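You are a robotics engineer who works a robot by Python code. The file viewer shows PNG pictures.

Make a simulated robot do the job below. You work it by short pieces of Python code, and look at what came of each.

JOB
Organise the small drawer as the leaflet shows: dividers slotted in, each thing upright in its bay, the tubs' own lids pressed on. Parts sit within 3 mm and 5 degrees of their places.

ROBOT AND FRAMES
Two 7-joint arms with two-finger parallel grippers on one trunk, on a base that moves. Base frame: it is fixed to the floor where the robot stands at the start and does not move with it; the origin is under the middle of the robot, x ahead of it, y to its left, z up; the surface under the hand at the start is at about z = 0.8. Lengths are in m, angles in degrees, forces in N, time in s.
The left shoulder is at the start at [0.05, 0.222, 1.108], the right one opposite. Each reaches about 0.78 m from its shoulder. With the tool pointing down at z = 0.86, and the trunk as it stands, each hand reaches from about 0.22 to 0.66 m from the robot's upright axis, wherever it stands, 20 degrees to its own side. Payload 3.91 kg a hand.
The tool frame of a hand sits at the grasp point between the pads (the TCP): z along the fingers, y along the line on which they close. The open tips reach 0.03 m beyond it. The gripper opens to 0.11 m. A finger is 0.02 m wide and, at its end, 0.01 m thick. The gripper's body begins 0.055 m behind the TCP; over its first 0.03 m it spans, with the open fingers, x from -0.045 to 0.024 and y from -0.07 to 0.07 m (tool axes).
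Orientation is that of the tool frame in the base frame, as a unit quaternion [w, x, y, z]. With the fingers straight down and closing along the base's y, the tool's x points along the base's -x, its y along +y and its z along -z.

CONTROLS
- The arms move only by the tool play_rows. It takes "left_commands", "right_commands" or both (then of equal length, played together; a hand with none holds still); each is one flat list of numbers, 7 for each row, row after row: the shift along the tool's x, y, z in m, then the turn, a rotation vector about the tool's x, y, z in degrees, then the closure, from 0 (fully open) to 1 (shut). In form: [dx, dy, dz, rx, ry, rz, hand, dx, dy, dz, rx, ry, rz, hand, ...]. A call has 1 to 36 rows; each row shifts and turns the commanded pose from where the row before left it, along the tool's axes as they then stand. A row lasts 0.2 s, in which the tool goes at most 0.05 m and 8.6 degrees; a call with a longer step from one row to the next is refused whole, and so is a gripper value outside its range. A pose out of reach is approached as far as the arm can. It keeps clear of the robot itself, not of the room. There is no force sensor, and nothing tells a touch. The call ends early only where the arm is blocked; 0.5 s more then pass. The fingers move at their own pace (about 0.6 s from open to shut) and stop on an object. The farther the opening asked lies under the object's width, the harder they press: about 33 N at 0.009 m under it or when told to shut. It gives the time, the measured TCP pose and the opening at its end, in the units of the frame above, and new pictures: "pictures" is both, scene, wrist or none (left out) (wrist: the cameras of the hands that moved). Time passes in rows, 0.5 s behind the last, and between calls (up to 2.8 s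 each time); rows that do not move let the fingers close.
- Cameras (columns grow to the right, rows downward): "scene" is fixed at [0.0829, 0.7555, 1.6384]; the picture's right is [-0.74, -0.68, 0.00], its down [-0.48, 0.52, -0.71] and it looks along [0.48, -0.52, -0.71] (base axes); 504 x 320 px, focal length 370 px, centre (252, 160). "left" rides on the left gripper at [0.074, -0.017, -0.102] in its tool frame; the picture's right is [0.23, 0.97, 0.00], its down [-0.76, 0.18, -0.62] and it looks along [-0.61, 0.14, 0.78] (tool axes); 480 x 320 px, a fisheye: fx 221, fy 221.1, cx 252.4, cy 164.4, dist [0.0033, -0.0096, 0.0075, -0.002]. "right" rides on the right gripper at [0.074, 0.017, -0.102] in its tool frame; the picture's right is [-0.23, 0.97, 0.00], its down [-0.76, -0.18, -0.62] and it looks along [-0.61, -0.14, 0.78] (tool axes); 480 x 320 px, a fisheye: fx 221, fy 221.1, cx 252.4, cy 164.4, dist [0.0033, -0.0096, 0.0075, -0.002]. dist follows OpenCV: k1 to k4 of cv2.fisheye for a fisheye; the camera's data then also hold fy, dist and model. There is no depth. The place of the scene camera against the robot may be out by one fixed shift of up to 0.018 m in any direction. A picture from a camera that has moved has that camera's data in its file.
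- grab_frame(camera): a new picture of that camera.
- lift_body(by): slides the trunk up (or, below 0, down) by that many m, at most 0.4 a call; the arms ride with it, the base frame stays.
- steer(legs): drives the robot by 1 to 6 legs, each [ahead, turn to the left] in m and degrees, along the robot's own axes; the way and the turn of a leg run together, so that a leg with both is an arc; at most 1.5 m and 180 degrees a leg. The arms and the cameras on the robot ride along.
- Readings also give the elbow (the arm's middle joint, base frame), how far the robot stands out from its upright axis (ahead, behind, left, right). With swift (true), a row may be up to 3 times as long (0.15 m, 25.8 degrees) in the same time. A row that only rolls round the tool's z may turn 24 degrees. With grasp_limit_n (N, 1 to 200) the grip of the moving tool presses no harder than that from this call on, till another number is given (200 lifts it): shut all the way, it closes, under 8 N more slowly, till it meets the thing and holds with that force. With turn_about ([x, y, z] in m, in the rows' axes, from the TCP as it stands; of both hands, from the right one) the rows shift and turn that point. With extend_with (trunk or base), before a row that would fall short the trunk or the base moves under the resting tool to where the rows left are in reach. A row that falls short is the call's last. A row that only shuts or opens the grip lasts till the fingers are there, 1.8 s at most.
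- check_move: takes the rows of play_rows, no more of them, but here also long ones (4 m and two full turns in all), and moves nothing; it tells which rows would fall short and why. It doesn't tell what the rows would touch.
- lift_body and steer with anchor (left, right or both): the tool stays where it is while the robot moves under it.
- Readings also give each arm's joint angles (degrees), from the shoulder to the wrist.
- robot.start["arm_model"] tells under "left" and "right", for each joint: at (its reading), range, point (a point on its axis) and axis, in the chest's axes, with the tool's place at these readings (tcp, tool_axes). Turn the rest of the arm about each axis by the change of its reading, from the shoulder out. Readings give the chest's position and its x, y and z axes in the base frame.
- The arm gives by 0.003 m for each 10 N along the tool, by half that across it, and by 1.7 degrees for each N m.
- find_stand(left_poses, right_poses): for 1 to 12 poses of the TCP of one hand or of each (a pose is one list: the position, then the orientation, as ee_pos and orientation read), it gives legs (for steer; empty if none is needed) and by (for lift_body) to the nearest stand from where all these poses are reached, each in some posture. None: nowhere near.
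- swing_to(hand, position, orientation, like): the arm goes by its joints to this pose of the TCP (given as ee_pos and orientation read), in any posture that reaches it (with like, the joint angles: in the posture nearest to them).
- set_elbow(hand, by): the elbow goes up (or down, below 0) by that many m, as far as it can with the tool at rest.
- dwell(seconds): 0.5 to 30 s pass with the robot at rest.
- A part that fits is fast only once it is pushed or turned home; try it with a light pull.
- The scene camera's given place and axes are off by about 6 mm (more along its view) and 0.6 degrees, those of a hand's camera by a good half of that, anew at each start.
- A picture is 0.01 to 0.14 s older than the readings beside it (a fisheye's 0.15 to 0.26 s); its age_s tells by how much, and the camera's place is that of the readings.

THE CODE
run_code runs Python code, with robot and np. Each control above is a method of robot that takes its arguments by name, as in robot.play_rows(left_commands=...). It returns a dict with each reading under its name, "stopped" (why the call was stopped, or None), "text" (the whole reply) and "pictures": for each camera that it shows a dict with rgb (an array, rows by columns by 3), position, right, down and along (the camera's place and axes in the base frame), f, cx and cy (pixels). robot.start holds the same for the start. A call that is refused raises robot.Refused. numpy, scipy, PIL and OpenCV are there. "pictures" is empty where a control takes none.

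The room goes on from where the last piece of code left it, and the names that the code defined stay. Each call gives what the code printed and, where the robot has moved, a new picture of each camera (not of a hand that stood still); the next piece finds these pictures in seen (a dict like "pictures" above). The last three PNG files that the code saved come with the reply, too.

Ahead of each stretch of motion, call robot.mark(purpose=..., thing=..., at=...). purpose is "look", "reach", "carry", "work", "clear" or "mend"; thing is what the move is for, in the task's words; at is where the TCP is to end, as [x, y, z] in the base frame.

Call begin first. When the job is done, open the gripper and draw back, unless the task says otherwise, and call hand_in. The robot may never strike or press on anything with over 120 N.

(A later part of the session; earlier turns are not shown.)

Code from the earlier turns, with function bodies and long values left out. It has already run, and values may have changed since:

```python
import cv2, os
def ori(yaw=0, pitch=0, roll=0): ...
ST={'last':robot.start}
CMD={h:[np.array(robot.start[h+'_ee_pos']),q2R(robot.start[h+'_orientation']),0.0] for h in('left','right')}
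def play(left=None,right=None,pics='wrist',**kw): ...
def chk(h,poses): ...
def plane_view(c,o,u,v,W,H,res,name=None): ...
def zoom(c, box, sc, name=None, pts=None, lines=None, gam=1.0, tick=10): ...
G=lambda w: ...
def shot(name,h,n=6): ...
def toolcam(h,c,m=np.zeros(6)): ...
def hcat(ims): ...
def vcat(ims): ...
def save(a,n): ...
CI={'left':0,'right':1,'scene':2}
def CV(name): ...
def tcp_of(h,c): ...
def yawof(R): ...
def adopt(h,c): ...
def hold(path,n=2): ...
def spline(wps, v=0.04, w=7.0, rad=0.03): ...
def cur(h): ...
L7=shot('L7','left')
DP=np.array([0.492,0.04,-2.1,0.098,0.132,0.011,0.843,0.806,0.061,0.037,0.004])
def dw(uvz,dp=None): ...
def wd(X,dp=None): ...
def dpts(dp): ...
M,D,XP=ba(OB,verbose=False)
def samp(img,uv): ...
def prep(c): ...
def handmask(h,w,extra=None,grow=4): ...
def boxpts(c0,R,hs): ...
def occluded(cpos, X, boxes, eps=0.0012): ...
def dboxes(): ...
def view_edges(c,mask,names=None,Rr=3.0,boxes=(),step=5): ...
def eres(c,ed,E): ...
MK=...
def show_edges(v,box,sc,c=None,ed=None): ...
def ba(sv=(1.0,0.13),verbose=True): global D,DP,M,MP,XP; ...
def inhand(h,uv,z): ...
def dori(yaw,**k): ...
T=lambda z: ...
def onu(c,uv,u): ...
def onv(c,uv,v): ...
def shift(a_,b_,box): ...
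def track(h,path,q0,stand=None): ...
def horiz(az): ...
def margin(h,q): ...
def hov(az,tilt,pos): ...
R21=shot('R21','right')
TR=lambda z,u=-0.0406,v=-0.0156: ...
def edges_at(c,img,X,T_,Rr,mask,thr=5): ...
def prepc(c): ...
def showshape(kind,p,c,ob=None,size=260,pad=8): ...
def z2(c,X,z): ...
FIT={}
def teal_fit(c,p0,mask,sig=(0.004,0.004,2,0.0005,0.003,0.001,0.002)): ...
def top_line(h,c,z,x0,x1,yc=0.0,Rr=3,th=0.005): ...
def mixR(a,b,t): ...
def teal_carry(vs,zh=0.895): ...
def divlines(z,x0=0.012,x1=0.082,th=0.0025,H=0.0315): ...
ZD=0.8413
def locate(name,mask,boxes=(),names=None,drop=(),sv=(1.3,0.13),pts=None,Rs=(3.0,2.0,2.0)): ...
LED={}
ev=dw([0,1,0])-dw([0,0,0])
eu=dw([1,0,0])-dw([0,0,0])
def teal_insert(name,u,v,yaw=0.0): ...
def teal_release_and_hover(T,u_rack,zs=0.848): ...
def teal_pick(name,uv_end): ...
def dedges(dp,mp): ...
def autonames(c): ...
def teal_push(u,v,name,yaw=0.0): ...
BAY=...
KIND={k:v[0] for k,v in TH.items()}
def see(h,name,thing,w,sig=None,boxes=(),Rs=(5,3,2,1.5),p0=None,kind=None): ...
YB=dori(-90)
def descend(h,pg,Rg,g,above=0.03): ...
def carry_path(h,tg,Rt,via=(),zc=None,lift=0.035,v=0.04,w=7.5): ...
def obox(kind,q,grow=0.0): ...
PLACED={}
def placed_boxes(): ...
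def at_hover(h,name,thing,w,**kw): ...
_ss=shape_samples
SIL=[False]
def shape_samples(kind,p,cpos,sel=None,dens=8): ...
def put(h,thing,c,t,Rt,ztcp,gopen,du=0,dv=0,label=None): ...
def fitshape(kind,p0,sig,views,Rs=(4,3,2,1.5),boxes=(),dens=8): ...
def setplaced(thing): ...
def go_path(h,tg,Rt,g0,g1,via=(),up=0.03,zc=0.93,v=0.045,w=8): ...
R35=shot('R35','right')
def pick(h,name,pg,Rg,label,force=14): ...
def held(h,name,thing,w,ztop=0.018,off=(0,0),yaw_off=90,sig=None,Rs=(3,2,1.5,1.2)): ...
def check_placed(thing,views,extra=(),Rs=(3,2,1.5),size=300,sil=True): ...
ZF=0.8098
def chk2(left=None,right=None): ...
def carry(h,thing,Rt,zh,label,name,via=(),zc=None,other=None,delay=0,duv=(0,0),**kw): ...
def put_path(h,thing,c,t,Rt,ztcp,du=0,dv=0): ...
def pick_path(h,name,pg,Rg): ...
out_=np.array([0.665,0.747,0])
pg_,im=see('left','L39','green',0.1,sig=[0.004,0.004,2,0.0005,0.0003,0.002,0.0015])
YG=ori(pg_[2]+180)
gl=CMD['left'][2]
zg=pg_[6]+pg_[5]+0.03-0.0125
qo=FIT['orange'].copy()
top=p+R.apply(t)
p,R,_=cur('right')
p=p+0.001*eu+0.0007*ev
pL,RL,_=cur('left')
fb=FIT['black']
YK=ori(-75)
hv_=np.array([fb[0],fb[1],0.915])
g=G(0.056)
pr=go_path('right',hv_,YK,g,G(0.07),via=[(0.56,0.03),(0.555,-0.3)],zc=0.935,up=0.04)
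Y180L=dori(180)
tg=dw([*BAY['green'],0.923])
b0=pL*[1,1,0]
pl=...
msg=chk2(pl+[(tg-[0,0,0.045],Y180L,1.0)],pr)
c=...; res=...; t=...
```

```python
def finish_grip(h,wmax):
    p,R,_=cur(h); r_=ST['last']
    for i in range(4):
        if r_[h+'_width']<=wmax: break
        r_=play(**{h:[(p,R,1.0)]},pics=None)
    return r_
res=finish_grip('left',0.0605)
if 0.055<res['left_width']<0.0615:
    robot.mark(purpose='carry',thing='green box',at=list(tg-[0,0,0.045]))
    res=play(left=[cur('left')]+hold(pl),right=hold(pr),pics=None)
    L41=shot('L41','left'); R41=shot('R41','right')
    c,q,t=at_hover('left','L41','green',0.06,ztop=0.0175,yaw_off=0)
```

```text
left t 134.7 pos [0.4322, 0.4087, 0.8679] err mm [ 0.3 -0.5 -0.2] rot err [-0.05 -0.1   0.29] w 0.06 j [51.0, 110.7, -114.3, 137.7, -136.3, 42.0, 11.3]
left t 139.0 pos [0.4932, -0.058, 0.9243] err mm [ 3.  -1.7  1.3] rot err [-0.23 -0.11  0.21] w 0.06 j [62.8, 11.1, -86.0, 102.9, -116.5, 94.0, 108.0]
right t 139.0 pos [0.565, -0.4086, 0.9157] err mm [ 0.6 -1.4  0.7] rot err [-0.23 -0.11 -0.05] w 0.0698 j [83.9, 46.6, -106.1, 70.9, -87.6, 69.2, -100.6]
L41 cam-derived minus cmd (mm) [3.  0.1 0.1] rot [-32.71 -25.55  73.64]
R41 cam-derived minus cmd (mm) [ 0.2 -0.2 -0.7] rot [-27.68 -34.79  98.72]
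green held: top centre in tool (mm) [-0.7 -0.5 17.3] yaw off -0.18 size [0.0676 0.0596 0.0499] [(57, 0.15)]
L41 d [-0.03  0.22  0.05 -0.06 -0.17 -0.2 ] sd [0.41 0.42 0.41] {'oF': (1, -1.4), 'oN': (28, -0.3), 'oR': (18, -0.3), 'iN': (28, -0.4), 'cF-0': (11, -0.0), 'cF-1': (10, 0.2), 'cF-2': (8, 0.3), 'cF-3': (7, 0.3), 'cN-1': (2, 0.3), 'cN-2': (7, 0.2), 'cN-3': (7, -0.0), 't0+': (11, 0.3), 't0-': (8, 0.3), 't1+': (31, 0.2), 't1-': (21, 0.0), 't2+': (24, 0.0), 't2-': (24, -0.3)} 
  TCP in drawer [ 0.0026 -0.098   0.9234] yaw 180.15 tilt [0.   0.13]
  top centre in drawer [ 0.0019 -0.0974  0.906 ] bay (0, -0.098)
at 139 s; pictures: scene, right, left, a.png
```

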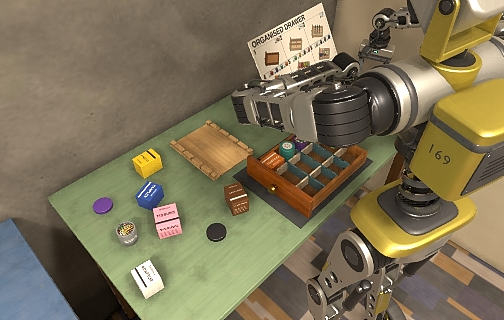

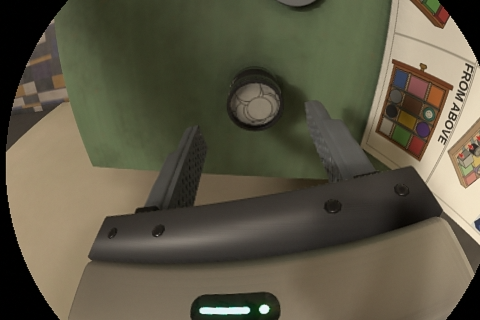

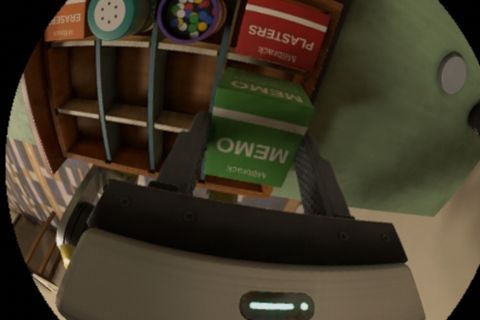

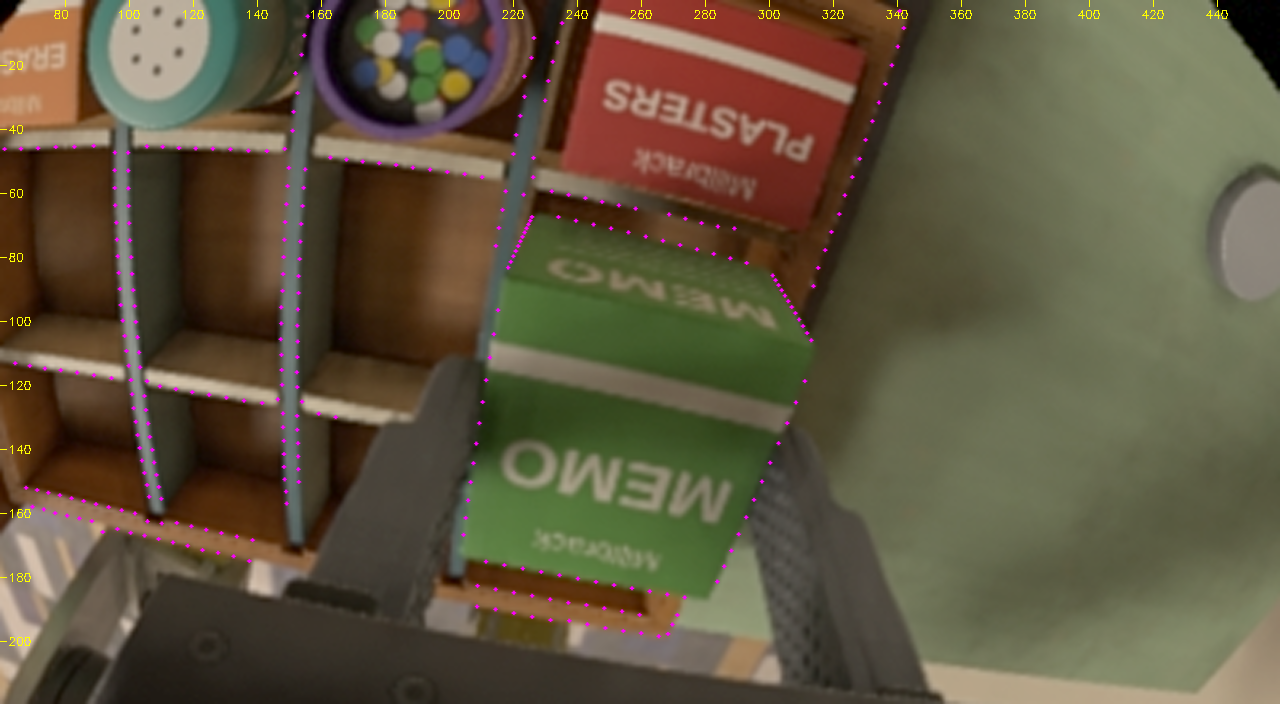

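```python
def place(h,thing,c,t,Rt,ztcp,wopen,label,du=0,dv=0,shift_open=(0,0,0)):
    path=put_path(h,thing,c,t,Rt,ztcp,du,dv); robot.mark(purpose='carry',thing=label,at=list(path[-1][0]))
    r_=play(**{h:path},pics=None); e=r_[h+'_ee_pos'][2]-ztcp
    if e>0.0055 or r_['stopped']: raise Exception('held up by %.4f'%e)
    robot.mark(purpose='clear',thing=label,at=list(path[-1][0]+[0,0,0.04]))
    r_=play(**{h:[(path[-1][0]+shift_open,Rt,G(wopen))]},pics=None); setplaced(thing); return r_
def hover(h,thing,Rg,w,label,name,via=(),zh=0.912,zc=0.945,other=None,off=(0,0,0),zg=0.868,up=0.04):
    f=FIT[thing]; hv_=np.array([f[0],f[1],zh])+off; path=go_path(h,hv_,Rg,CMD[h][2],G(w),via=via,zc=zc,up=up); oh='left' if h=='right' else 'right'
    a={h:path+[(np.array([f[0],f[1],zg]),Rg,G(w))]}
    if other: a[oh]=other
    msg=chk2(**a); print(len(path),msg)
    if 'every row' not in msg: raise Exception('reach')
    robot.mark(purpose='reach',thing=label,at=[f[0],f[1],zg]); a[h]=hold(path); r_=play(**a,pics=None); shot(name,h); return r_
for k in('red','purple','teal'): qq,im=check_placed(k,['L41'],Rs=(2,1.5,1.2))
res=place('left','green',c,t,dori(180.15),0.877,0.068,'green box')
FIT['yellow'][3:5]=[0.0477,0.0677]
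res=hover('left','yellow',ori(FIT['yellow'][2]+90),0.066,'yellow box','L42',via=[(0.56,0.02),(0.78,0.27)])
SIL[0]=False; py_,im=see('left','L42','yellow',0.066,sig=[0.004,0.004,2,0.0004,0.0004,0.002,0.0015]); SIL[0]=True; save(im,'b.png')
```

```text
red off bay (mm) [0.1 1.1] +- [0.2 0.2] yaw -0.1 top 0.8592 [(29, 0.13)]
purple off bay (mm) [0.4 0. ] +- [0.2 0.2]  top 0.8576 [(52, 0.22)]
teal off bay (mm) [-0.3  1.5] +- [0.3 0.7]  top 0.8657 [(39, 0.25)]
adopt: shift [ 2.6 -0.1  0.4] rot [0.   0.13 0.15]
left t 140.5 pos [0.4925, -0.0567, 0.8783] err mm [1.7 0.2 1.3] rot err [-0.23 -0.11 -0.06] w 0.06 j [59.0, 10.8, -89.7, 98.6, -121.0, 89.0, 106.0]
left t 141.2 pos [0.4924, -0.0576, 0.8757] err mm [ 1.6 -0.7 -1.3] rot err [-0.   -0.   -0.06] w 0.0699 j [58.9, 10.6, -89.8, 98.1, -121.0, 88.9, 105.8]
15 every row is in reach
left t 144.7 pos [0.8593, 0.3842, 0.9107] err mm [ 0.5  2.  -1.3] rot err [-0.16  0.01  0.05] w 0.0656 j [70.6, 47.0, -79.1, 34.3, -94.5, 77.2, -87.3]
L42 cam-derived minus cmd (mm) [ 0.1  0.9 -0.9] rot [-32.53 -25.77  73.77]
yellow [ 0.8599  0.3821 -2.6222  0.0476  0.0677  0.0499  0.8012] was [ 0.8588  0.3822 -4.0203  0.0477  0.0677  0.0495  0.8013] [(84, 0.15)]
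at 145 s; pictures: scene, left, b.png
```

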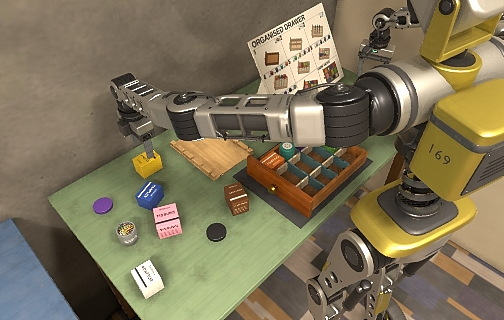

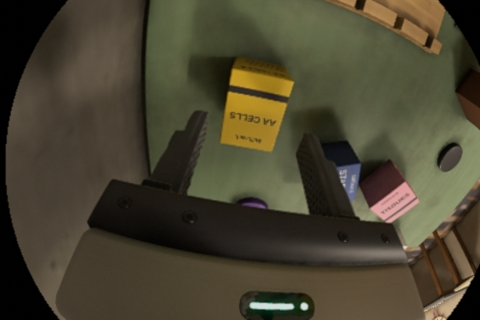

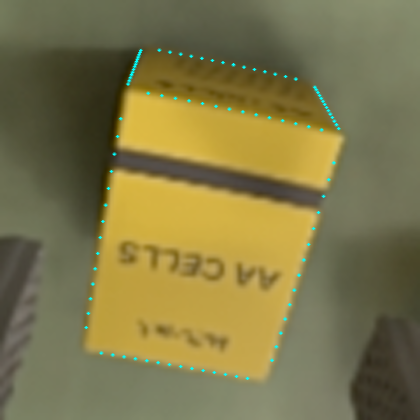

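```python
def pick(h,name,pg,Rg,label,w,force=14,pre=0.010):
    path=pick_path(h,name,pg,Rg); pg=np.array(pg); g0=CMD[h][2]; g1=G(w+pre)
    if g1-g0>0.04: path=[(a,b,g1 if i>=len(path)-3 else g0) for i,(a,b,_) in enumerate(path)]
    msg=chk(h,path)
    if 'every row' not in msg: raise Exception(msg)
    robot.mark(purpose='reach',thing=label,at=list(pg))
    play(**{h:path},pics=None); r_=play(**{h:[(pg,Rg,1.0)]},pics=None,grasp_limit_n=force); r_=finish_grip(h,w+0.0012)
    if abs(r_[h+'_width']-w)>0.003: raise Exception('width')
    return r_
FIT['yellow']=py_
res=pick('left','L42',[py_[0],py_[1],py_[6]+py_[5]+0.03-0.013],ori(py_[2]+90),'yellow box',0.0477,force=18)
Y0=dori(0)
res=carry('left','yellow',Y0,0.924,'yellow box','L43',via=[(0.76,0.28),(0.58,0.08)],zc=0.955,v=0.04)
c,q,t=at_hover('left','L43','yellow',0.048,ztop=0.017,yaw_off=-90)
```

```text
adopt: shift [ 0.2  1.  -0.8] rot [ 0.05  0.04 -0.12]
left t 146.1 pos [0.8584, 0.3815, 0.8675] err mm [-1.5 -0.6 -0.6] rot err [0.08 0.08 0.35] w 0.0579 j [67.2, 39.5, -78.3, 20.6, -93.2, 72.7, -92.3]
left t 146.8 pos [0.8587, 0.3814, 0.8675] err mm [-1.2 -0.7 -0.6] rot err [0.   0.   0.35] w 0.0481 j [67.2, 39.5, -78.3, 20.4, -93.2, 72.6, -92.4]
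18 every row is in reach
left t 151.0 pos [0.4939, 0.01, 0.9246] err mm [ 1.1 -1.1  0.6] rot err [0.   0.   0.66] w 0.0481 j [70.3, 23.4, -94.3, 116.6, -111.8, 87.5, -67.2]
L43 cam-derived minus cmd (mm) [ 0.9 -2.6  0. ] rot [-32.62 -25.78  73.17]
yellow held: top centre in tool (mm) [ 1.1 -0.9 15.6] yaw off -0.23 size [0.0476 0.0679 0.0501] [(56, 0.23)]
L43 d [ 1.85 -1.03  0.19 -0.04 -0.22  0.07] sd [0.57 0.42 0.36] {'oF': (10, 0.3), 'oN': (27, 0.3), 'oR': (35, 0.4), 'iN': (32, 0.5), 'cF+3': (6, -0.1), 'cN+0': (13, -0.2), 'cN+1': (11, -0.4), 'cN+2': (9, -0.3), 'cN+3': (8, -0.3), 't0-': (12, -0.5), 't1+': (13, 0.3), 't1-': (12, -0.3), 't2+': (21, 0.3), 't2-': (22, -0.3)} 
  TCP in drawer [ 0.0003 -0.0314  0.9235] yaw 0.25 tilt [-0.2  -0.25]
  top centre in drawer [-0.0007 -0.0323  0.9079] bay (0, -0.0305)
at 151 s; pictures: scene, left, a.png
```

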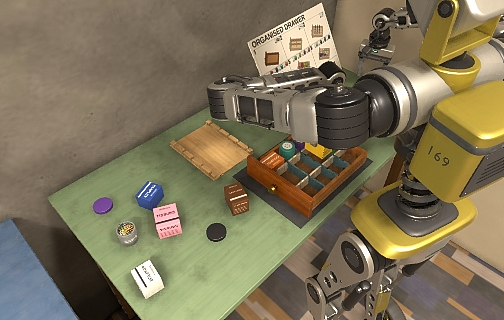

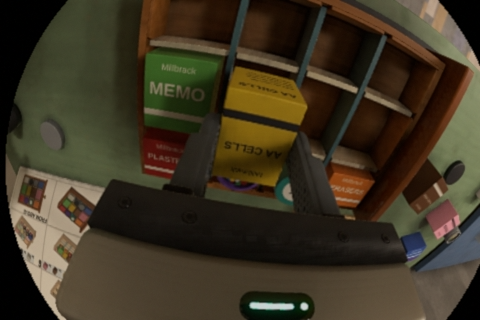

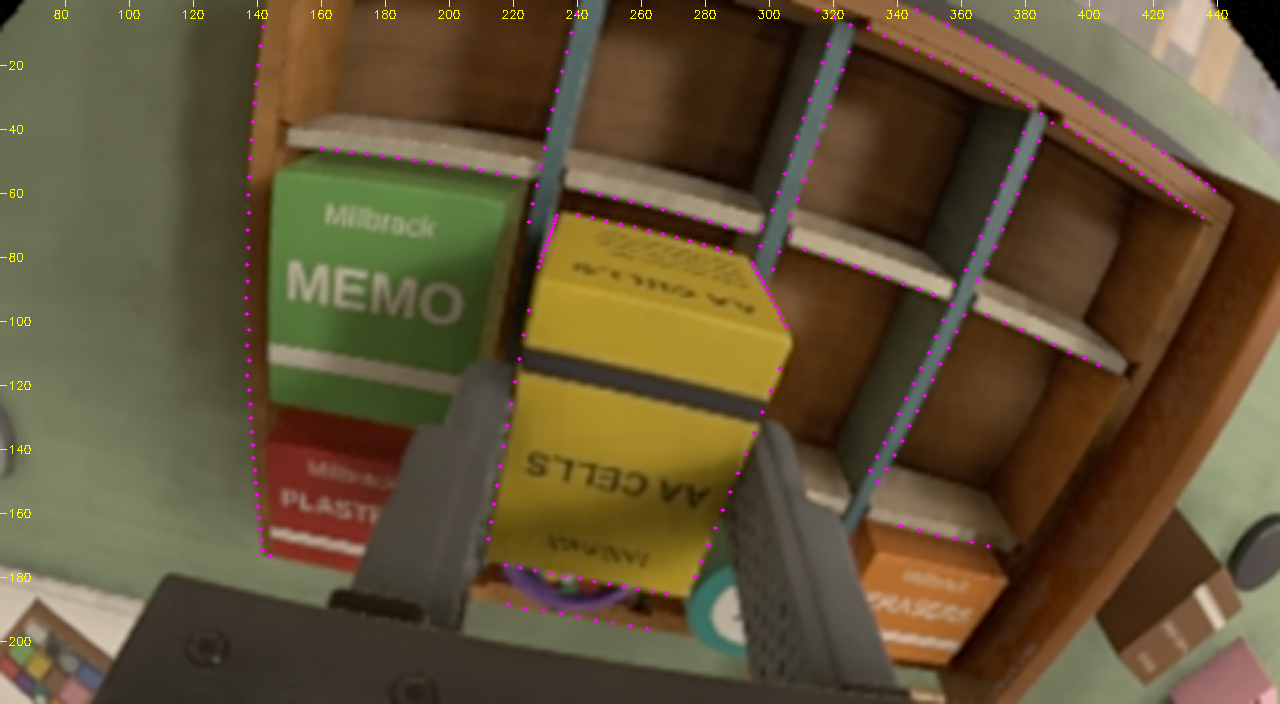

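```python
hb=[obox('box',q,0.002)]; MK['L43']=handmask('left',0.048)
qg,im1=check_placed('green',['L43'],extra=hb,sil=False); qo,im2=check_placed('orange',['L43'],extra=hb,sil=False)
res=place('left','yellow',c,t,dori(0.2),0.8757,0.0525,'yellow box',shift_open=0.0006*ev)
FIT['brown'][3:5]=[0.0677,0.0477]
res=hover('left','brown',ori(FIT['brown'][2]),0.066,'brown box','L44',via=[(0.52,0.12),(0.555,0.26)],zh=0.914)
SIL[0]=False; pb_,im=see('left','L44','brown',0.066,sig=[0.004,0.004,2,0.0004,0.0004,0.002,0.0015]); SIL[0]=True; save(hcat([im,im1,im2]),'b.png')
```

```text
green off bay (mm) [-1.1 -0.5] +- [0.3 0.2] yaw 0.1 top 0.8606 [(50, 0.15)]
orange off bay (mm) [-0.1  1.3] +- [0.8 1. ] yaw -0.6 top 0.8542 [(28, 0.18)]
adopt: shift [ 0.2 -0.9 -0.5] rot [-0.2  -0.25  0.25]
left t 152.5 pos [0.4951, 0.0104, 0.879] err mm [ 1.2 -1.6  3.3] rot err [ 0.23  0.22 -0.22] w 0.0481 j [66.1, 23.1, -98.2, 112.0, -116.9, 82.7, -69.8]
left t 153.2 pos [0.4955, 0.012, 0.8763] err mm [ 1.5 -0.6  0.6] rot err [ 0.23  0.22 -0.22] w 0.0524 j [65.9, 23.2, -98.4, 111.8, -117.2, 82.4, -69.9]
9 every row is in reach
left t 155.5 pos [0.5595, 0.2981, 0.915] err mm [-0.6 -0.9  1. ] rot err [0.02 0.11 0.1 ] w 0.0656 j [68.9, 86.3, -98.5, 131.4, -111.4, 69.2, -135.0]
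L44 cam-derived minus cmd (mm) [ 0.  -1.3  0.7] rot [-32.39 -25.81  73.67]
brown [  0.5609   0.2984 -24.589    0.0676   0.0475   0.0517   0.8003] was [  0.5601   0.299  -24.336    0.0677   0.0477   0.0515   0.8013] [(73, 0.13)]
at 156 s; pictures: scene, left, b.png
```

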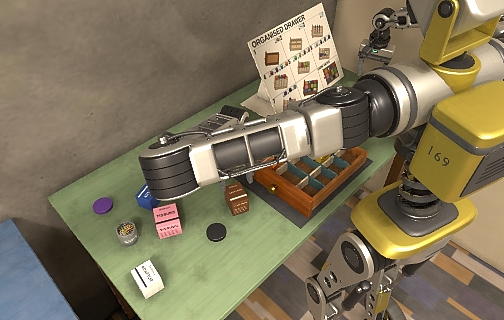

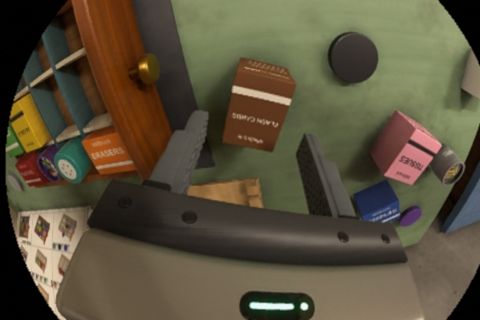

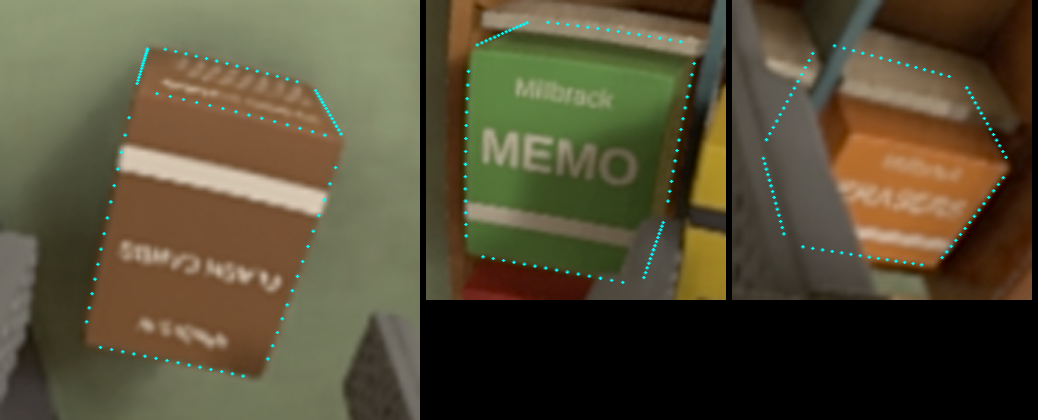

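```python
FIT['brown']=pb_
res=pick('left','L44',[pb_[0],pb_[1],pb_[6]+pb_[5]+0.03-0.013],ori(pb_[2]),'brown box',0.0477,force=16)
res=carry('left','brown',Y0,0.926,'brown box','L45',via=[(0.552,0.245),(0.515,0.12)],zc=0.965,v=0.035)
c,q,t=at_hover('left','L45','brown',0.048,ztop=0.017,yaw_off=0)
hb=[obox('box',q,0.002)]; qy,im1=check_placed('yellow',['L45'],extra=hb,sil=False); qg,im2=check_placed('green',['L45'],extra=hb,sil=False)
```

```text
adopt: shift [-0.1 -1.5  0.7] rot [-0.1   0.04 -0.04]
left t 157.0 pos [0.5599, 0.299, 0.8694] err mm [-1.   0.6  0.3] rot err [ 0.31 -0.19  0.35] w 0.0578 j [66.1, 81.3, -105.1, 125.7, -118.2, 62.1, -132.0]
left t 157.7 pos [0.5609, 0.2987, 0.8696] err mm [0.  0.3 0.5] rot err [0.02 0.11 0.46] w 0.0476 j [66.3, 81.6, -104.9, 125.5, -117.4, 61.9, -132.7]
13 every row is in reach
left t 160.9 pos [0.4968, 0.0723, 0.926] err mm [1.5 0.2 0. ] rot err [ 0.11 -0.    0.09] w 0.0476 j [70.1, 36.0, -96.2, 126.8, -113.7, 85.7, -69.3]
L45 cam-derived minus cmd (mm) [ 0.9 -0.   0.9] rot [-32.54 -25.68  73.52]
brown held: top centre in tool (mm) [ 0.4 -1.2 16. ] yaw off -0.08 size [0.0676 0.0483 0.0518] [(51, 0.16)]
L45 d [ 1.65 -2.14  2.55  0.02 -0.17  0.03] sd [0.5  0.42 0.37] {'oF': (7, 0.2), 'oN': (12, 0.4), 'oR': (31, 0.2), 'iN': (18, 0.6), 'cF+0': (1, -0.0), 'cN+0': (10, -0.1), 'cN+1': (10, -0.1), 'cN+2': (11, -0.4), 'cN+3': (11, -0.3), 't0+': (9, 0.3), 't0-': (14, -0.4), 't1-': (13, -0.4), 't2+': (12, 0.4), 't2-': (12, -0.2)} 
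  TCP in drawer [0.0005 0.0319 0.9236] yaw 0.01 tilt [-0.09 -0.03]
  top centre in drawer [0.0001 0.0307 0.9076] bay (0, 0.0305)
yellow off bay (mm) [-0.3  0.9] +- [0.3 0.2] yaw 0.1 top 0.8621 [(49, 0.36)]
green off bay (mm) [-1.2 -2.8] +- [0.3 0.5] yaw 0.0 top 0.8605 [(73, 0.26)]
at 161 s; pictures: scene, left, a.png
```

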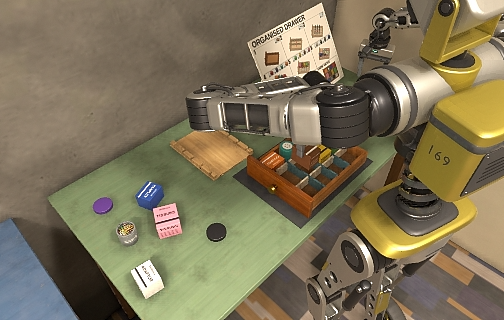

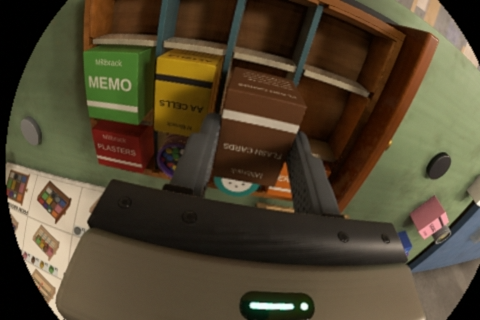

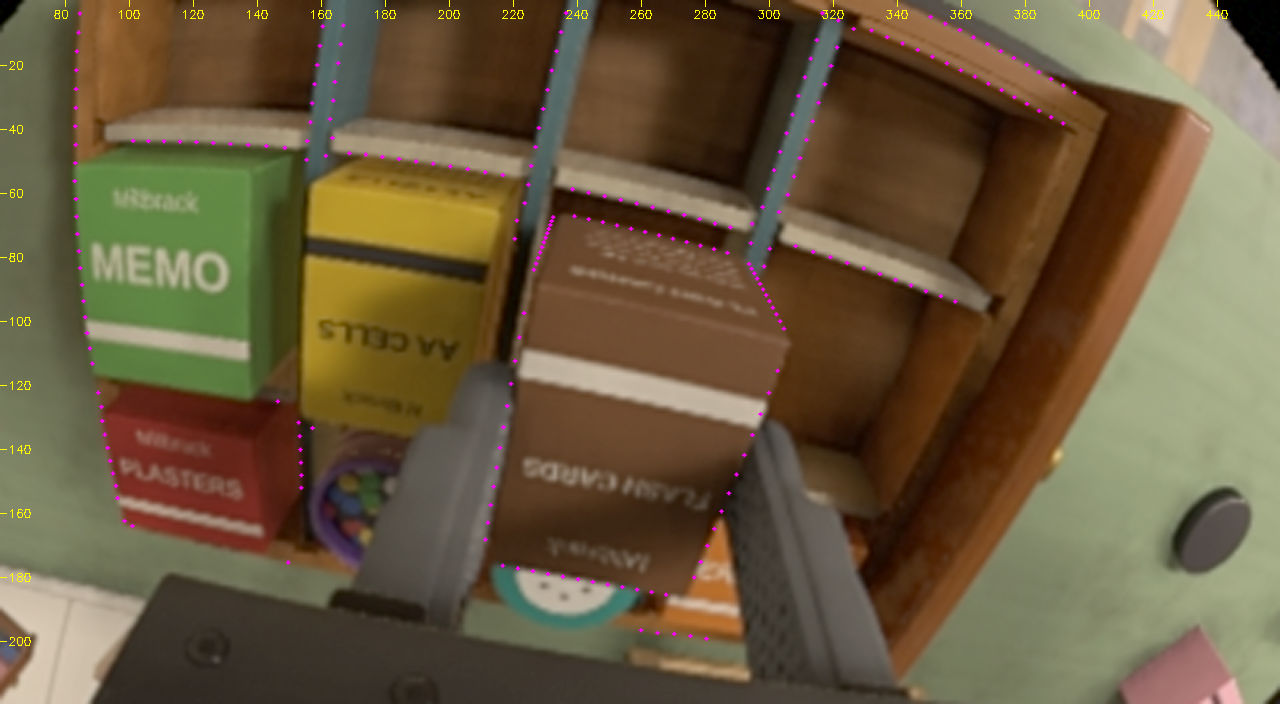

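```python
def topfit(thing,views,Rs=(3,2,1.5),extra=(),hsig=0.0004,size=360,p0=None):
    # fit only the top face
    global shape_samples
    kind=KIND[thing]; old=shape_samples
    def tf(kind_,p,cpos,sel=None,dens=8):
        if kind_=='box': return _ss(kind_,p,cpos,[(0,1,2,1,1),(0,1,2,-1,1),(1,0,2,1,1),(1,0,2,-1,1)],dens)
        an=np.linspace(0,2*np.pi,4*dens,endpoint=False); x,y,r,h,z0=p[:5]
        return np.c_[x+r*np.cos(an),y+r*np.sin(an),np.full(len(an),z0+h)],np.c_[-np.sin(an),np.cos(an),0*an],0
    shape_samples=tf
    try:
        bx=dboxes()+[obox(KIND[k],q,-0.001) for k,q in PLACED.items() if k!=thing]+list(extra)
        sig=[0.003,0.003,2,0.0004,0.0004,hsig,0] if kind=='box' else [0.003,0.003,0.0003,hsig,0]
        q,sd,ob,qq=fitshape(kind,PLACED[thing] if p0 is None else p0,sig,[(CV(v),MK.get(v)) for v in views],Rs=Rs,boxes=bx,dens=12)
        im=showshape(kind,q,CV(views[0]),size=size)
    finally: shape_samples=old
    e=wd([q[0],q[1],0])[:2]-BAY[thing]; print(thing,views,'off bay (mm)',(e*1000).round(1),'+-',(sd[:2]*1000).round(1),'yaw %.1f'%(q[2]-DP[2]) if kind=='box' else '','top %.4f'%(q[-1]+(q[5] if kind=='box' else q[3])),qq)
    return q,im
PLACED['green'][5]=0.0505; PLACED['yellow'][5]=0.051
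ims=[topfit('green',['L43'])[1],topfit('green',['L45'])[1],topfit('yellow',['L45'])[1],topfit('red',['L45'])[1]]
save(hcat(ims),'a.png')
```

```text
green ['L43'] off bay (mm) [-1.1 -0.7] +- [0.2 0.2] yaw 0.1 top 0.8604 [(38, 0.1)]
green ['L45'] off bay (mm) [-1.1 -2.7] +- [0.2 0.3] yaw -0.3 top 0.8605 [(48, 0.11)]
yellow ['L45'] off bay (mm) [-0.   0.1] +- [0.3 0.2] yaw -0.3 top 0.8610 [(36, 0.23)]
red ['L45'] off bay (mm) [-0.2 -3.2] +- [0.4 0.4] yaw -0.2 top 0.8592 [(48, 0.1)]
at 161 s; pictures: a.png
```

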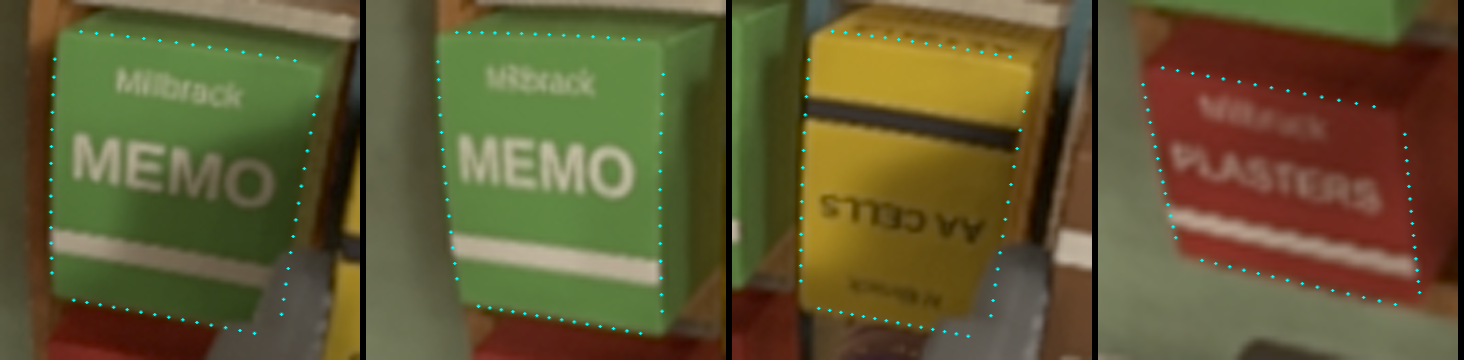

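```python
hb45=[obox('box',q,0.002)]
for v in('R36','L41','L43','L45'): qq,_=topfit('red',[v],hsig=0.003); print('    ',qq[3:6])
topfit('red',['R36','L41','L45'],hsig=0.004); topfit('green',['L43','L45'],hsig=0.004)
for v in('L43','L45'): qq,_=topfit('green',[v],hsig=0.003); print('    ',qq[3:6])
names=[n for n in autonames(CV('L45')) if n!='oR']
c=locate('L45',handmask('left',0.048),boxes=hb45+placed_boxes(),names=names)
for k in('red','green','yellow'): topfit(k,['L45'])
zoom(c,(70,20,170,180),7,'a.png',gam=0.7,lines=[dw([[-0.11,-0.1429,0.846],[0.11,-0.1429,0.846]]),dw([[-0.1,-0.1326,0.846],[0.1,-0.1326,0.846]]),dw([[-0.1,-0.0634,ZD],[0.1,-0.0634,ZD]])]);
```

```text
red ['R36'] off bay (mm) [ 1.1 -0. ] +- [0.5 0.4] yaw -1.1 top 0.8605 [(37, 0.36)]
     [0.0482 0.0598 0.0517]
red ['L41'] off bay (mm) [0.2 1.1] +- [0.2 0.2] yaw -0.2 top 0.8594 [(29, 0.15)]
     [0.048  0.0599 0.0506]
red ['L43'] off bay (mm) [-0.9 -3.1] +- [1.6 1.1] yaw -0.4 top 0.8602 [(19, 0.09)]
     [0.0477 0.0601 0.0514]
red ['L45'] off bay (mm) [-0.9 -2.6] +- [1.  0.8] yaw -0.2 top 0.8601 [(48, 0.08)]
     [0.0478 0.06   0.0513]
red ['R36', 'L41', 'L45'] off bay (mm) [ 0.2 -0.6] +- [0.1 0.2] yaw -0.8 top 0.8591 [(37, 0.35), (25, 0.2), (42, 0.29)]
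green ['L43', 'L45'] off bay (mm) [-2.4 -0.3] +- [0.3 0.3] yaw -0.3 top 0.8636 [(37, 0.2), (48, 0.19)]
green ['L43'] off bay (mm) [-1.2 -0.6] +- [0.4 0.3] yaw 0.1 top 0.8608 [(38, 0.1)]
     [0.0678 0.0595 0.051 ]
green ['L45'] off bay (mm) [-1.5 -2.1] +- [0.4 0.6] yaw -0.4 top 0.8614 [(48, 0.07)]
     [0.0677 0.0595 0.0516]
L45 d [ 1.5  -2.35  2.71 -0.02 -0.12  0.05] sd [0.51 0.46 0.4 ] {'oF': (7, 0.3), 'oN': (12, 0.3), 'iN': (18, 0.5), 'cF+0': (1, 0.1), 'cN+0': (10, -0.1), 'cN+1': (10, -0.1), 'cN+2': (11, -0.4), 'cN+3': (11, -0.3), 't0+': (9, 0.5), 't0-': (14, -0.2), 't1-': (14, -0.3), 't2+': (12, 0.4), 't2-': (12, -0.2)} 
  TCP in drawer [0.0005 0.0319 0.9234] yaw 0.03 tilt [-0.03 -0.06]
red ['L45'] off bay (mm) [-0.3 -3. ] +- [0.4 0.4] yaw -0.2 top 0.8592 [(48, 0.11)]
green ['L45'] off bay (mm) [-1.2 -2.5] +- [0.2 0.3] yaw -0.4 top 0.8604 [(48, 0.1)]
yellow ['L45'] off bay (mm) [-0.   0.2] +- [0.3 0.2] yaw -0.3 top 0.8610 [(36, 0.23)]
at 161 s; pictures: a.png
```

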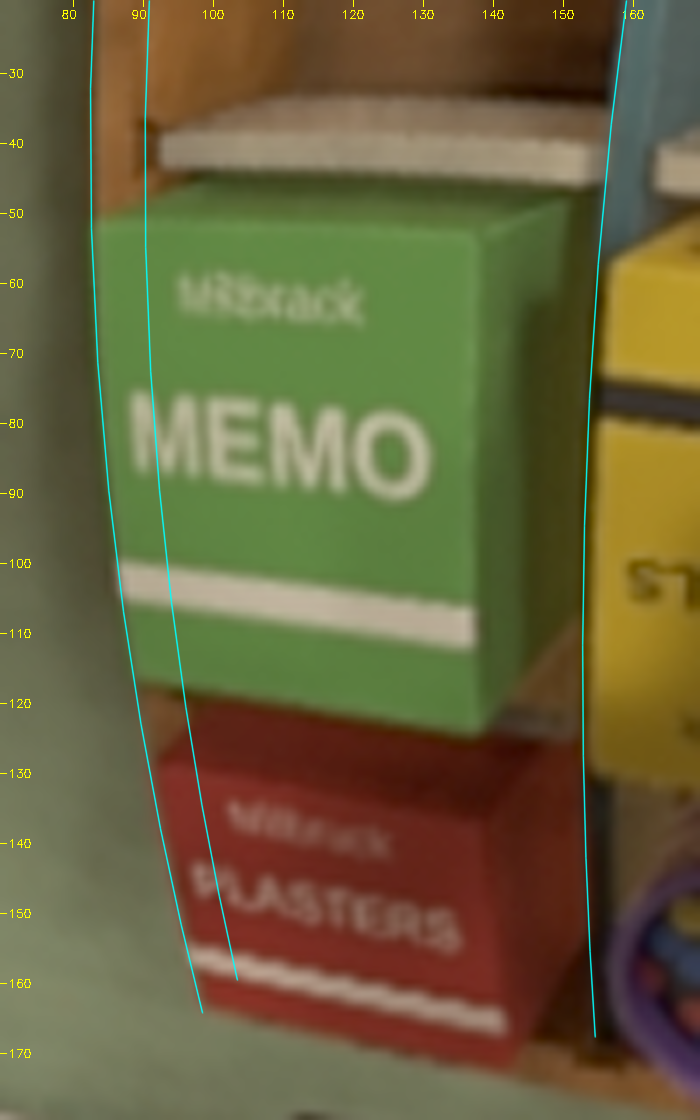

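```python
def tops(thing,view,offs=((0,0),(0,-0.003),(0,0.003),(0.003,0),(-0.003,0)),**k):
    import io,contextlib
    best=None
    for du,dv in offs:
        p0=PLACED[thing].copy(); p0[:2]=dw([BAY[thing][0]+du,BAY[thing][1]+dv,0])[:2]; b=io.StringIO()
        with contextlib.redirect_stdout(b): q_,im=topfit(thing,view,p0=p0,**k)
        n,m=eval(b.getvalue()[b.getvalue().rindex('[('):])[0]; sc=m*30/(n+1)
        if best is None or sc<best[0]: best=(sc,q_,im,b.getvalue())
    print(best[3].strip()); return best[1],best[2]
PLACED['red'][5]=0.0495; PLACED['red'][6]=ZF
p,R=tcp_of('right',CV('R37')); qq=FIT['purple'].copy(); qq[:2]=p[:2]; qq[4]=ZF
saved={k:PLACED.pop(k) for k in('teal','orange','green','yellow','purple')}
c37=locate('R37',handmask('right',0.047),boxes=[obox('cyl',qq,0.002)]+placed_boxes(),names=autonames(CV('R37')))
ims=[tops('red',[v])[1] for v in('R36','R37','L41')]
PLACED.update(saved); save(hcat(ims),'a.png'); print(sorted(os.listdir('pics'))[-12:])
```

```text
R37 d [-1.02  0.61  2.21  0.04  0.06  0.12] sd [0.43 0.36 0.32] {'oR': (18, 0.3), 'bF': (60, -0.1), 'iF': (59, -0.2), 'cF-3': (8, 1.0), 't0-': (2, -0.9), 't1+': (5, -0.0), 't1-': (4, 0.2), 't2+': (9, -0.1), 't2-': (8, 0.1)} 
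  TCP in drawer [ 0.0714 -0.0302  0.874 ] yaw 180.16 tilt [-0.47 -0.05]
red ['R36'] off bay (mm) [-0.6 -0.5] +- [0.3 0.2] yaw -0.0 top 0.8592 [(34, 0.09)]
red ['R37'] off bay (mm) [-0.9 -0.8] +- [0.3 0.3] yaw -0.1 top 0.8592 [(27, 0.09)]
red ['L41'] off bay (mm) [0.4 1.1] +- [0.2 0.2] yaw 0.3 top 0.8593 [(29, 0.07)]
['709_left.json', '709_left.png', '710_left.json', '710_left.png', '711_left.json', '711_left.png', '712_left.json', '712_left.png', '712_right.json', '712_right.png', '712_scene.json', '712_scene.png']
at 161 s; pictures: a.png
```

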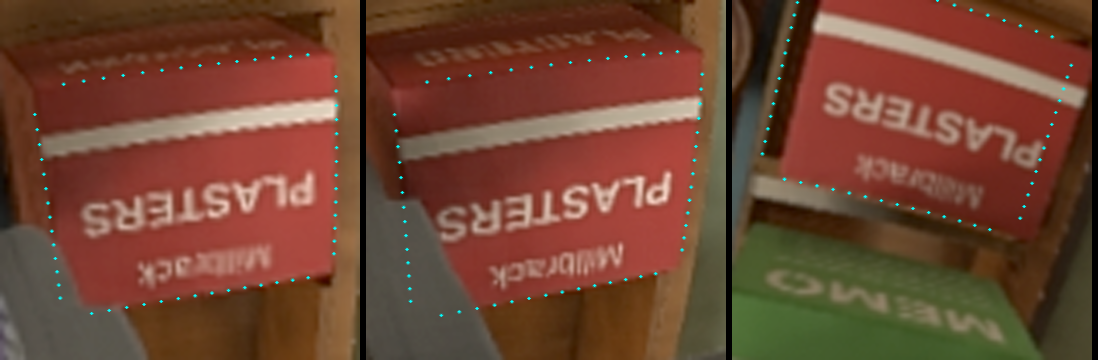

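```python
ims=[]
for h,cc in(('right',R21),('left',L7),('right',R35)):
    tc=toolcam(h,cc,M[CI[h]]); y0=-0.03 if cc is not R35 else 0.01
    a=plane_view(tc,np.array([0.0091,y0,0.036]),np.array([0,1.,0]),np.array([0,0,-1.]),0.06,0.06,0.000125); a=np.ascontiguousarray((255*(a/255.)**0.6).astype(np.uint8))
    for k in range(0,61,5):
        cv2.line(a,(k*8,0),(k*8,8),(255,255,0),1); cv2.putText(a,'%d'%(y0*1000+k),(k*8-8,20),0,0.35,(255,255,0),1); cv2.line(a,(0,k*8),(8,k*8),(255,255,0),1); cv2.putText(a,'%d'%(36-k),(10,k*8+4),0,0.35,(255,255,0),1)
    ims.append(a)
save(hcat(ims),'a.png')
```

```text
at 161 s; pictures: a.png
```

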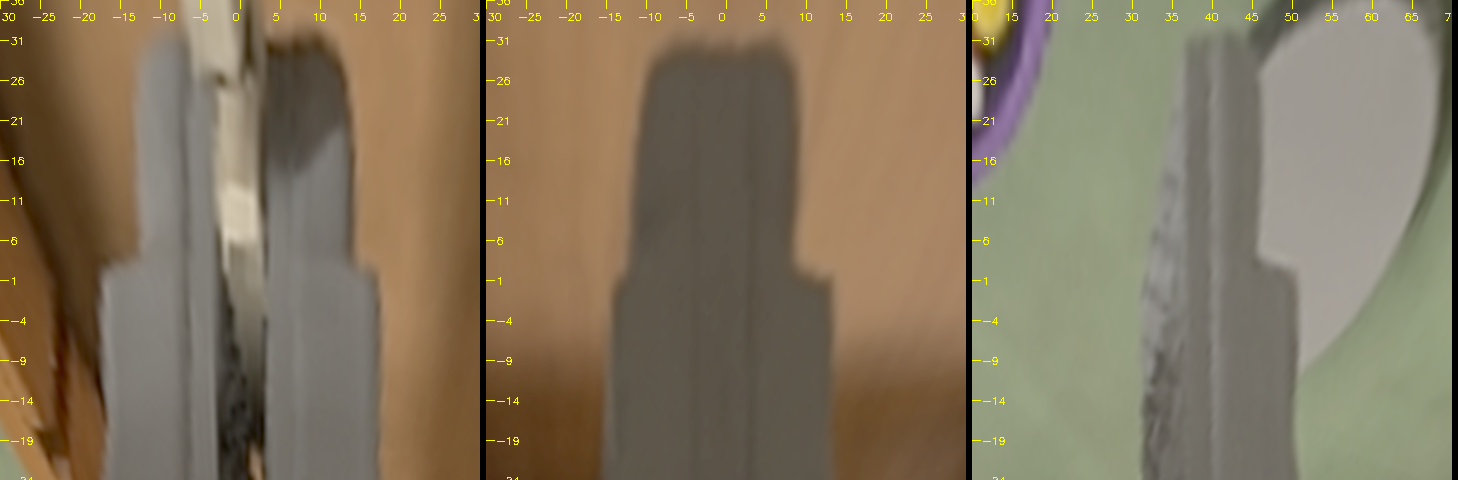

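```python
c=locate('L45',handmask('left',0.048),boxes=hb45+placed_boxes(),names=autonames(CV('L45')))
path=put_path('left','brown',c,t,dori(0.05),0.8815,0,0.0011); robot.mark(purpose='carry',thing='brown box',at=list(path[-1][0]))
res=play(left=hold(path,1),pics=None); L46=shot('L46','left')
robot.mark(purpose='clear',thing='brown box',at=list(path[-1][0]+[0,0,0.04]))
res=play(left=[(path[-1][0],path[-1][1],G(0.0514))],pics=None,grasp_limit_n=200); L47=shot('L47','left'); setplaced('brown')
print('yellow',shift(L46,L47,(135,60,205,130)),'drawer',shift(L46,L47,(130,5,230,50)))
save(hcat([zoom(cc,(100,20,340,200),3,gam=0.7) for cc in(L46,L47)]),'a.png')
```

```text
L45 d [ 1.65 -2.14  2.55  0.02 -0.17  0.03] sd [0.5  0.42 0.37] {'oF': (7, 0.2), 'oN': (12, 0.4), 'oR': (31, 0.2), 'iN': (18, 0.6), 'cF+0': (1, -0.0), 'cN+0': (10, -0.1), 'cN+1': (10, -0.1), 'cN+2': (11, -0.4), 'cN+3': (11, -0.3), 't0+': (9, 0.3), 't0-': (14, -0.4), 't1-': (13, -0.4), 't2+': (12, 0.4), 't2-': (12, -0.2)} 
  TCP in drawer [0.0005 0.0319 0.9236] yaw 0.01 tilt [-0.09 -0.03]
adopt: shift [ 0.5  1.4 -2.4] rot [-0.09 -0.03  0.01]
left t 162.4 pos [0.4967, 0.0723, 0.8835] err mm [ 1.  -2.1  2. ] rot err [0.   0.   0.04] w 0.0476 j [66.7, 35.1, -100.8, 122.6, -119.5, 80.9, -70.2]
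L46 cam-derived minus cmd (mm) [ 1.6 -1.6  2. ] rot [-32.51 -25.8   73.74]
left t 163.1 pos [0.4973, 0.0735, 0.8842] err mm [ 1.6 -0.9  2.7] rot err [0.46 0.33 0.16] w 0.0515 j [66.8, 35.1, -100.7, 122.3, -118.8, 81.0, -70.6]
L47 cam-derived minus cmd (mm) [ 0.7 -1.2  2.7] rot [-32.62 -25.25  73.87]
yellow (array([-5.77,  2.01], dtype=float32), 0.985) drawer (array([-1.58,  1.1 ], dtype=float32), 0.981)
at 163 s; pictures: scene, left, a.png
```

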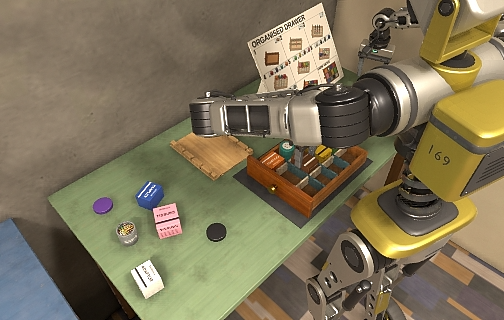

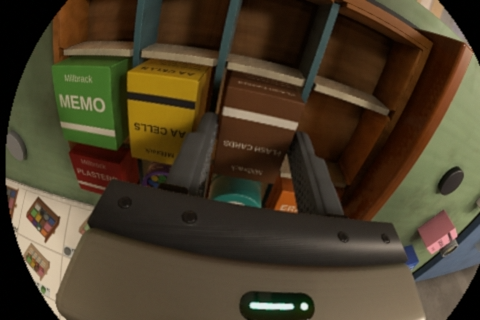

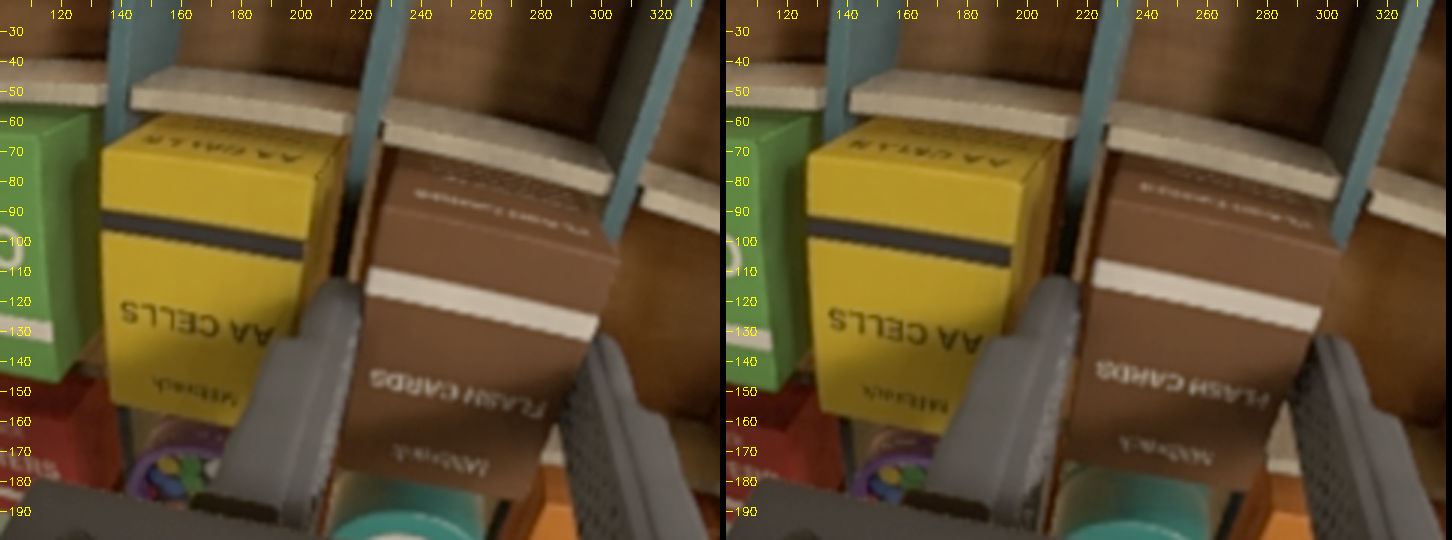

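```python
PLACED['brown'][5]=0.052; PLACED['yellow'][6]=PLACED['green'][6]=ZF; PLACED['yellow'][5]=0.051
for v,w in(('L46',0.048),('L47',0.052)):
    p,R=tcp_of('left',CV(v)); qq=PLACED['brown'].copy(); qq[6]=p[2]-0.016-0.052
    locate(v,handmask('left',w),boxes=[obox('box',qq,0.002)]+placed_boxes(),names=[n for n in autonames(CV(v)) if n!='oR'])
    MK[v]=handmask('left',w,grow=2)
ims=[tops('yellow',['L46'])[1],tops('yellow',['L47'])[1],tops('green',['L47'])[1],tops('brown',['L47'])[1]]
save(hcat(ims),'a.png')
```

```text
L46 d [ 2.08  0.34 -2.23 -0.04 -0.1  -0.  ] sd [0.41 0.34 0.33] {'oN': (14, 0.1), 'iN': (20, 0.5), 'cF+0': (1, 0.4), 'cN+0': (11, -0.0), 'cN+1': (12, -0.0), 'cN+2': (13, -0.2), 'cN+3': (13, -0.4), 't0+': (10, 0.7), 't0-': (17, -0.1), 't1-': (17, -0.3), 't2+': (15, 0.1), 't2-': (12, -0.4)} 
  TCP in drawer [0.0007 0.0328 0.8856] yaw -0.11 tilt [-0.07 -0.12]
L47 d [ 0.68 -0.82  1.3  -0.03 -0.22  0.02] sd [0.47 0.33 0.33] {'oN': (14, 0.2), 'iN': (21, 0.6), 'cF+0': (1, 0.9), 'cN+0': (11, -0.1), 'cN+1': (13, -0.1), 'cN+2': (13, -0.2), 'cN+3': (13, -0.4), 't0+': (10, 0.6), 't0-': (12, -0.1), 't1-': (17, -0.3), 't2+': (16, 0.3), 't2-': (13, -0.3)} 
  TCP in drawer [0.0008 0.0326 0.8825] yaw -0.13 tilt [0.26 0.21]
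yellow ['L46'] off bay (mm) [0.7 0.1] +- [0.3 0.2] yaw -0.5 top 0.8609 [(35, 0.13)]
yellow ['L47'] off bay (mm) [-2.1 -2.6] +- [0.3 0.3] yaw -1.1 top 0.8609 [(28, 0.16)]
green ['L47'] off bay (mm) [-1.3 -2.2] +- [0.2 0.4] yaw -0.4 top 0.8603 [(48, 0.08)]
brown ['L47'] off bay (mm) [1.  1.5] +- [0.3 0.2] yaw 0.4 top 0.8621 [(29, 0.12)]
at 163 s; pictures: a.png
```

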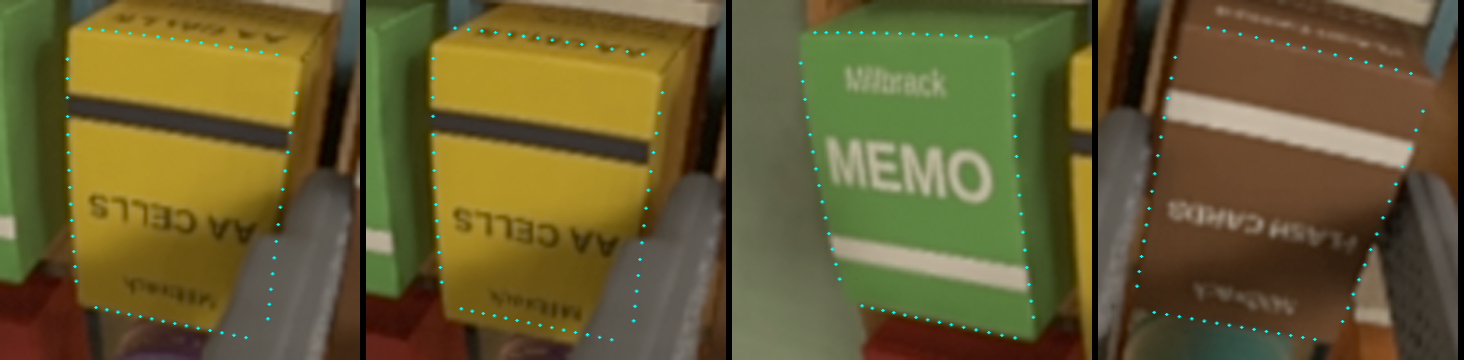

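```python
p,R,g=cur('left'); res=play(left=hold([(p+[0,0,0.008],R,g),(p+[0,0,0.028],R,g),(p+[0,0,0.04],R,g)]),pics=None)
L48=shot('L48','left')
locate('L48',handmask('left',0.052),boxes=placed_boxes(),names=[n for n in autonames(CV('L48')) if n!='oR']); MK['L48']=handmask('left',0.052,grow=2)
ims=[tops(k,['L48'],size=300)[1] for k in('yellow','green','brown','red')]
save(vcat([hcat(ims),zoom(L48,(60,0,400,200),3.6,gam=0.7)]),'a.png')
```

```text
left t 164.3 pos [0.4964, 0.073, 0.9242] err mm [ 0.7 -1.4  2.7] rot err [0.46 0.33 0.16] w 0.0515 j [70.8, 36.0, -97.2, 126.5, -113.2, 85.0, -69.4]
L48 cam-derived minus cmd (mm) [ 1.2 -1.2  1.8] rot [-32.7  -25.22  73.94]
L48 d [ 0.44 -1.01  0.14 -0.05 -0.09 -0.05] sd [0.47 0.44 0.37] {'oF': (7, 0.2), 'oN': (12, 0.3), 'iN': (18, 0.5), 'cF+0': (1, 0.2), 'cF+3': (1, -0.1), 'cN+0': (10, -0.1), 'cN+1': (10, -0.1), 'cN+2': (11, -0.3), 'cN+3': (11, -0.4), 't0+': (8, 0.4), 't0-': (15, -0.0), 't1-': (19, -0.3), 't2+': (33, 0.2), 't2-': (12, -0.4)} 
  TCP in drawer [0.0005 0.0326 0.9224] yaw -0.04 tilt [0.41 0.18]
yellow ['L48'] off bay (mm) [ 0.4 -2.9] +- [0.3 0.2] yaw -0.2 top 0.8610 [(36, 0.18)]
green ['L48'] off bay (mm) [-1.2 -2.3] +- [0.2 0.3] yaw -0.2 top 0.8603 [(48, 0.09)]
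brown ['L48'] off bay (mm) [1.  1.2] +- [0.2 0.2] yaw 0.2 top 0.8620 [(44, 0.12)]
red ['L48'] off bay (mm) [-0.9 -2.4] +- [0.4 0.4] yaw -0.4 top 0.8593 [(45, 0.08)]
at 164 s; pictures: scene, left, a.png
```

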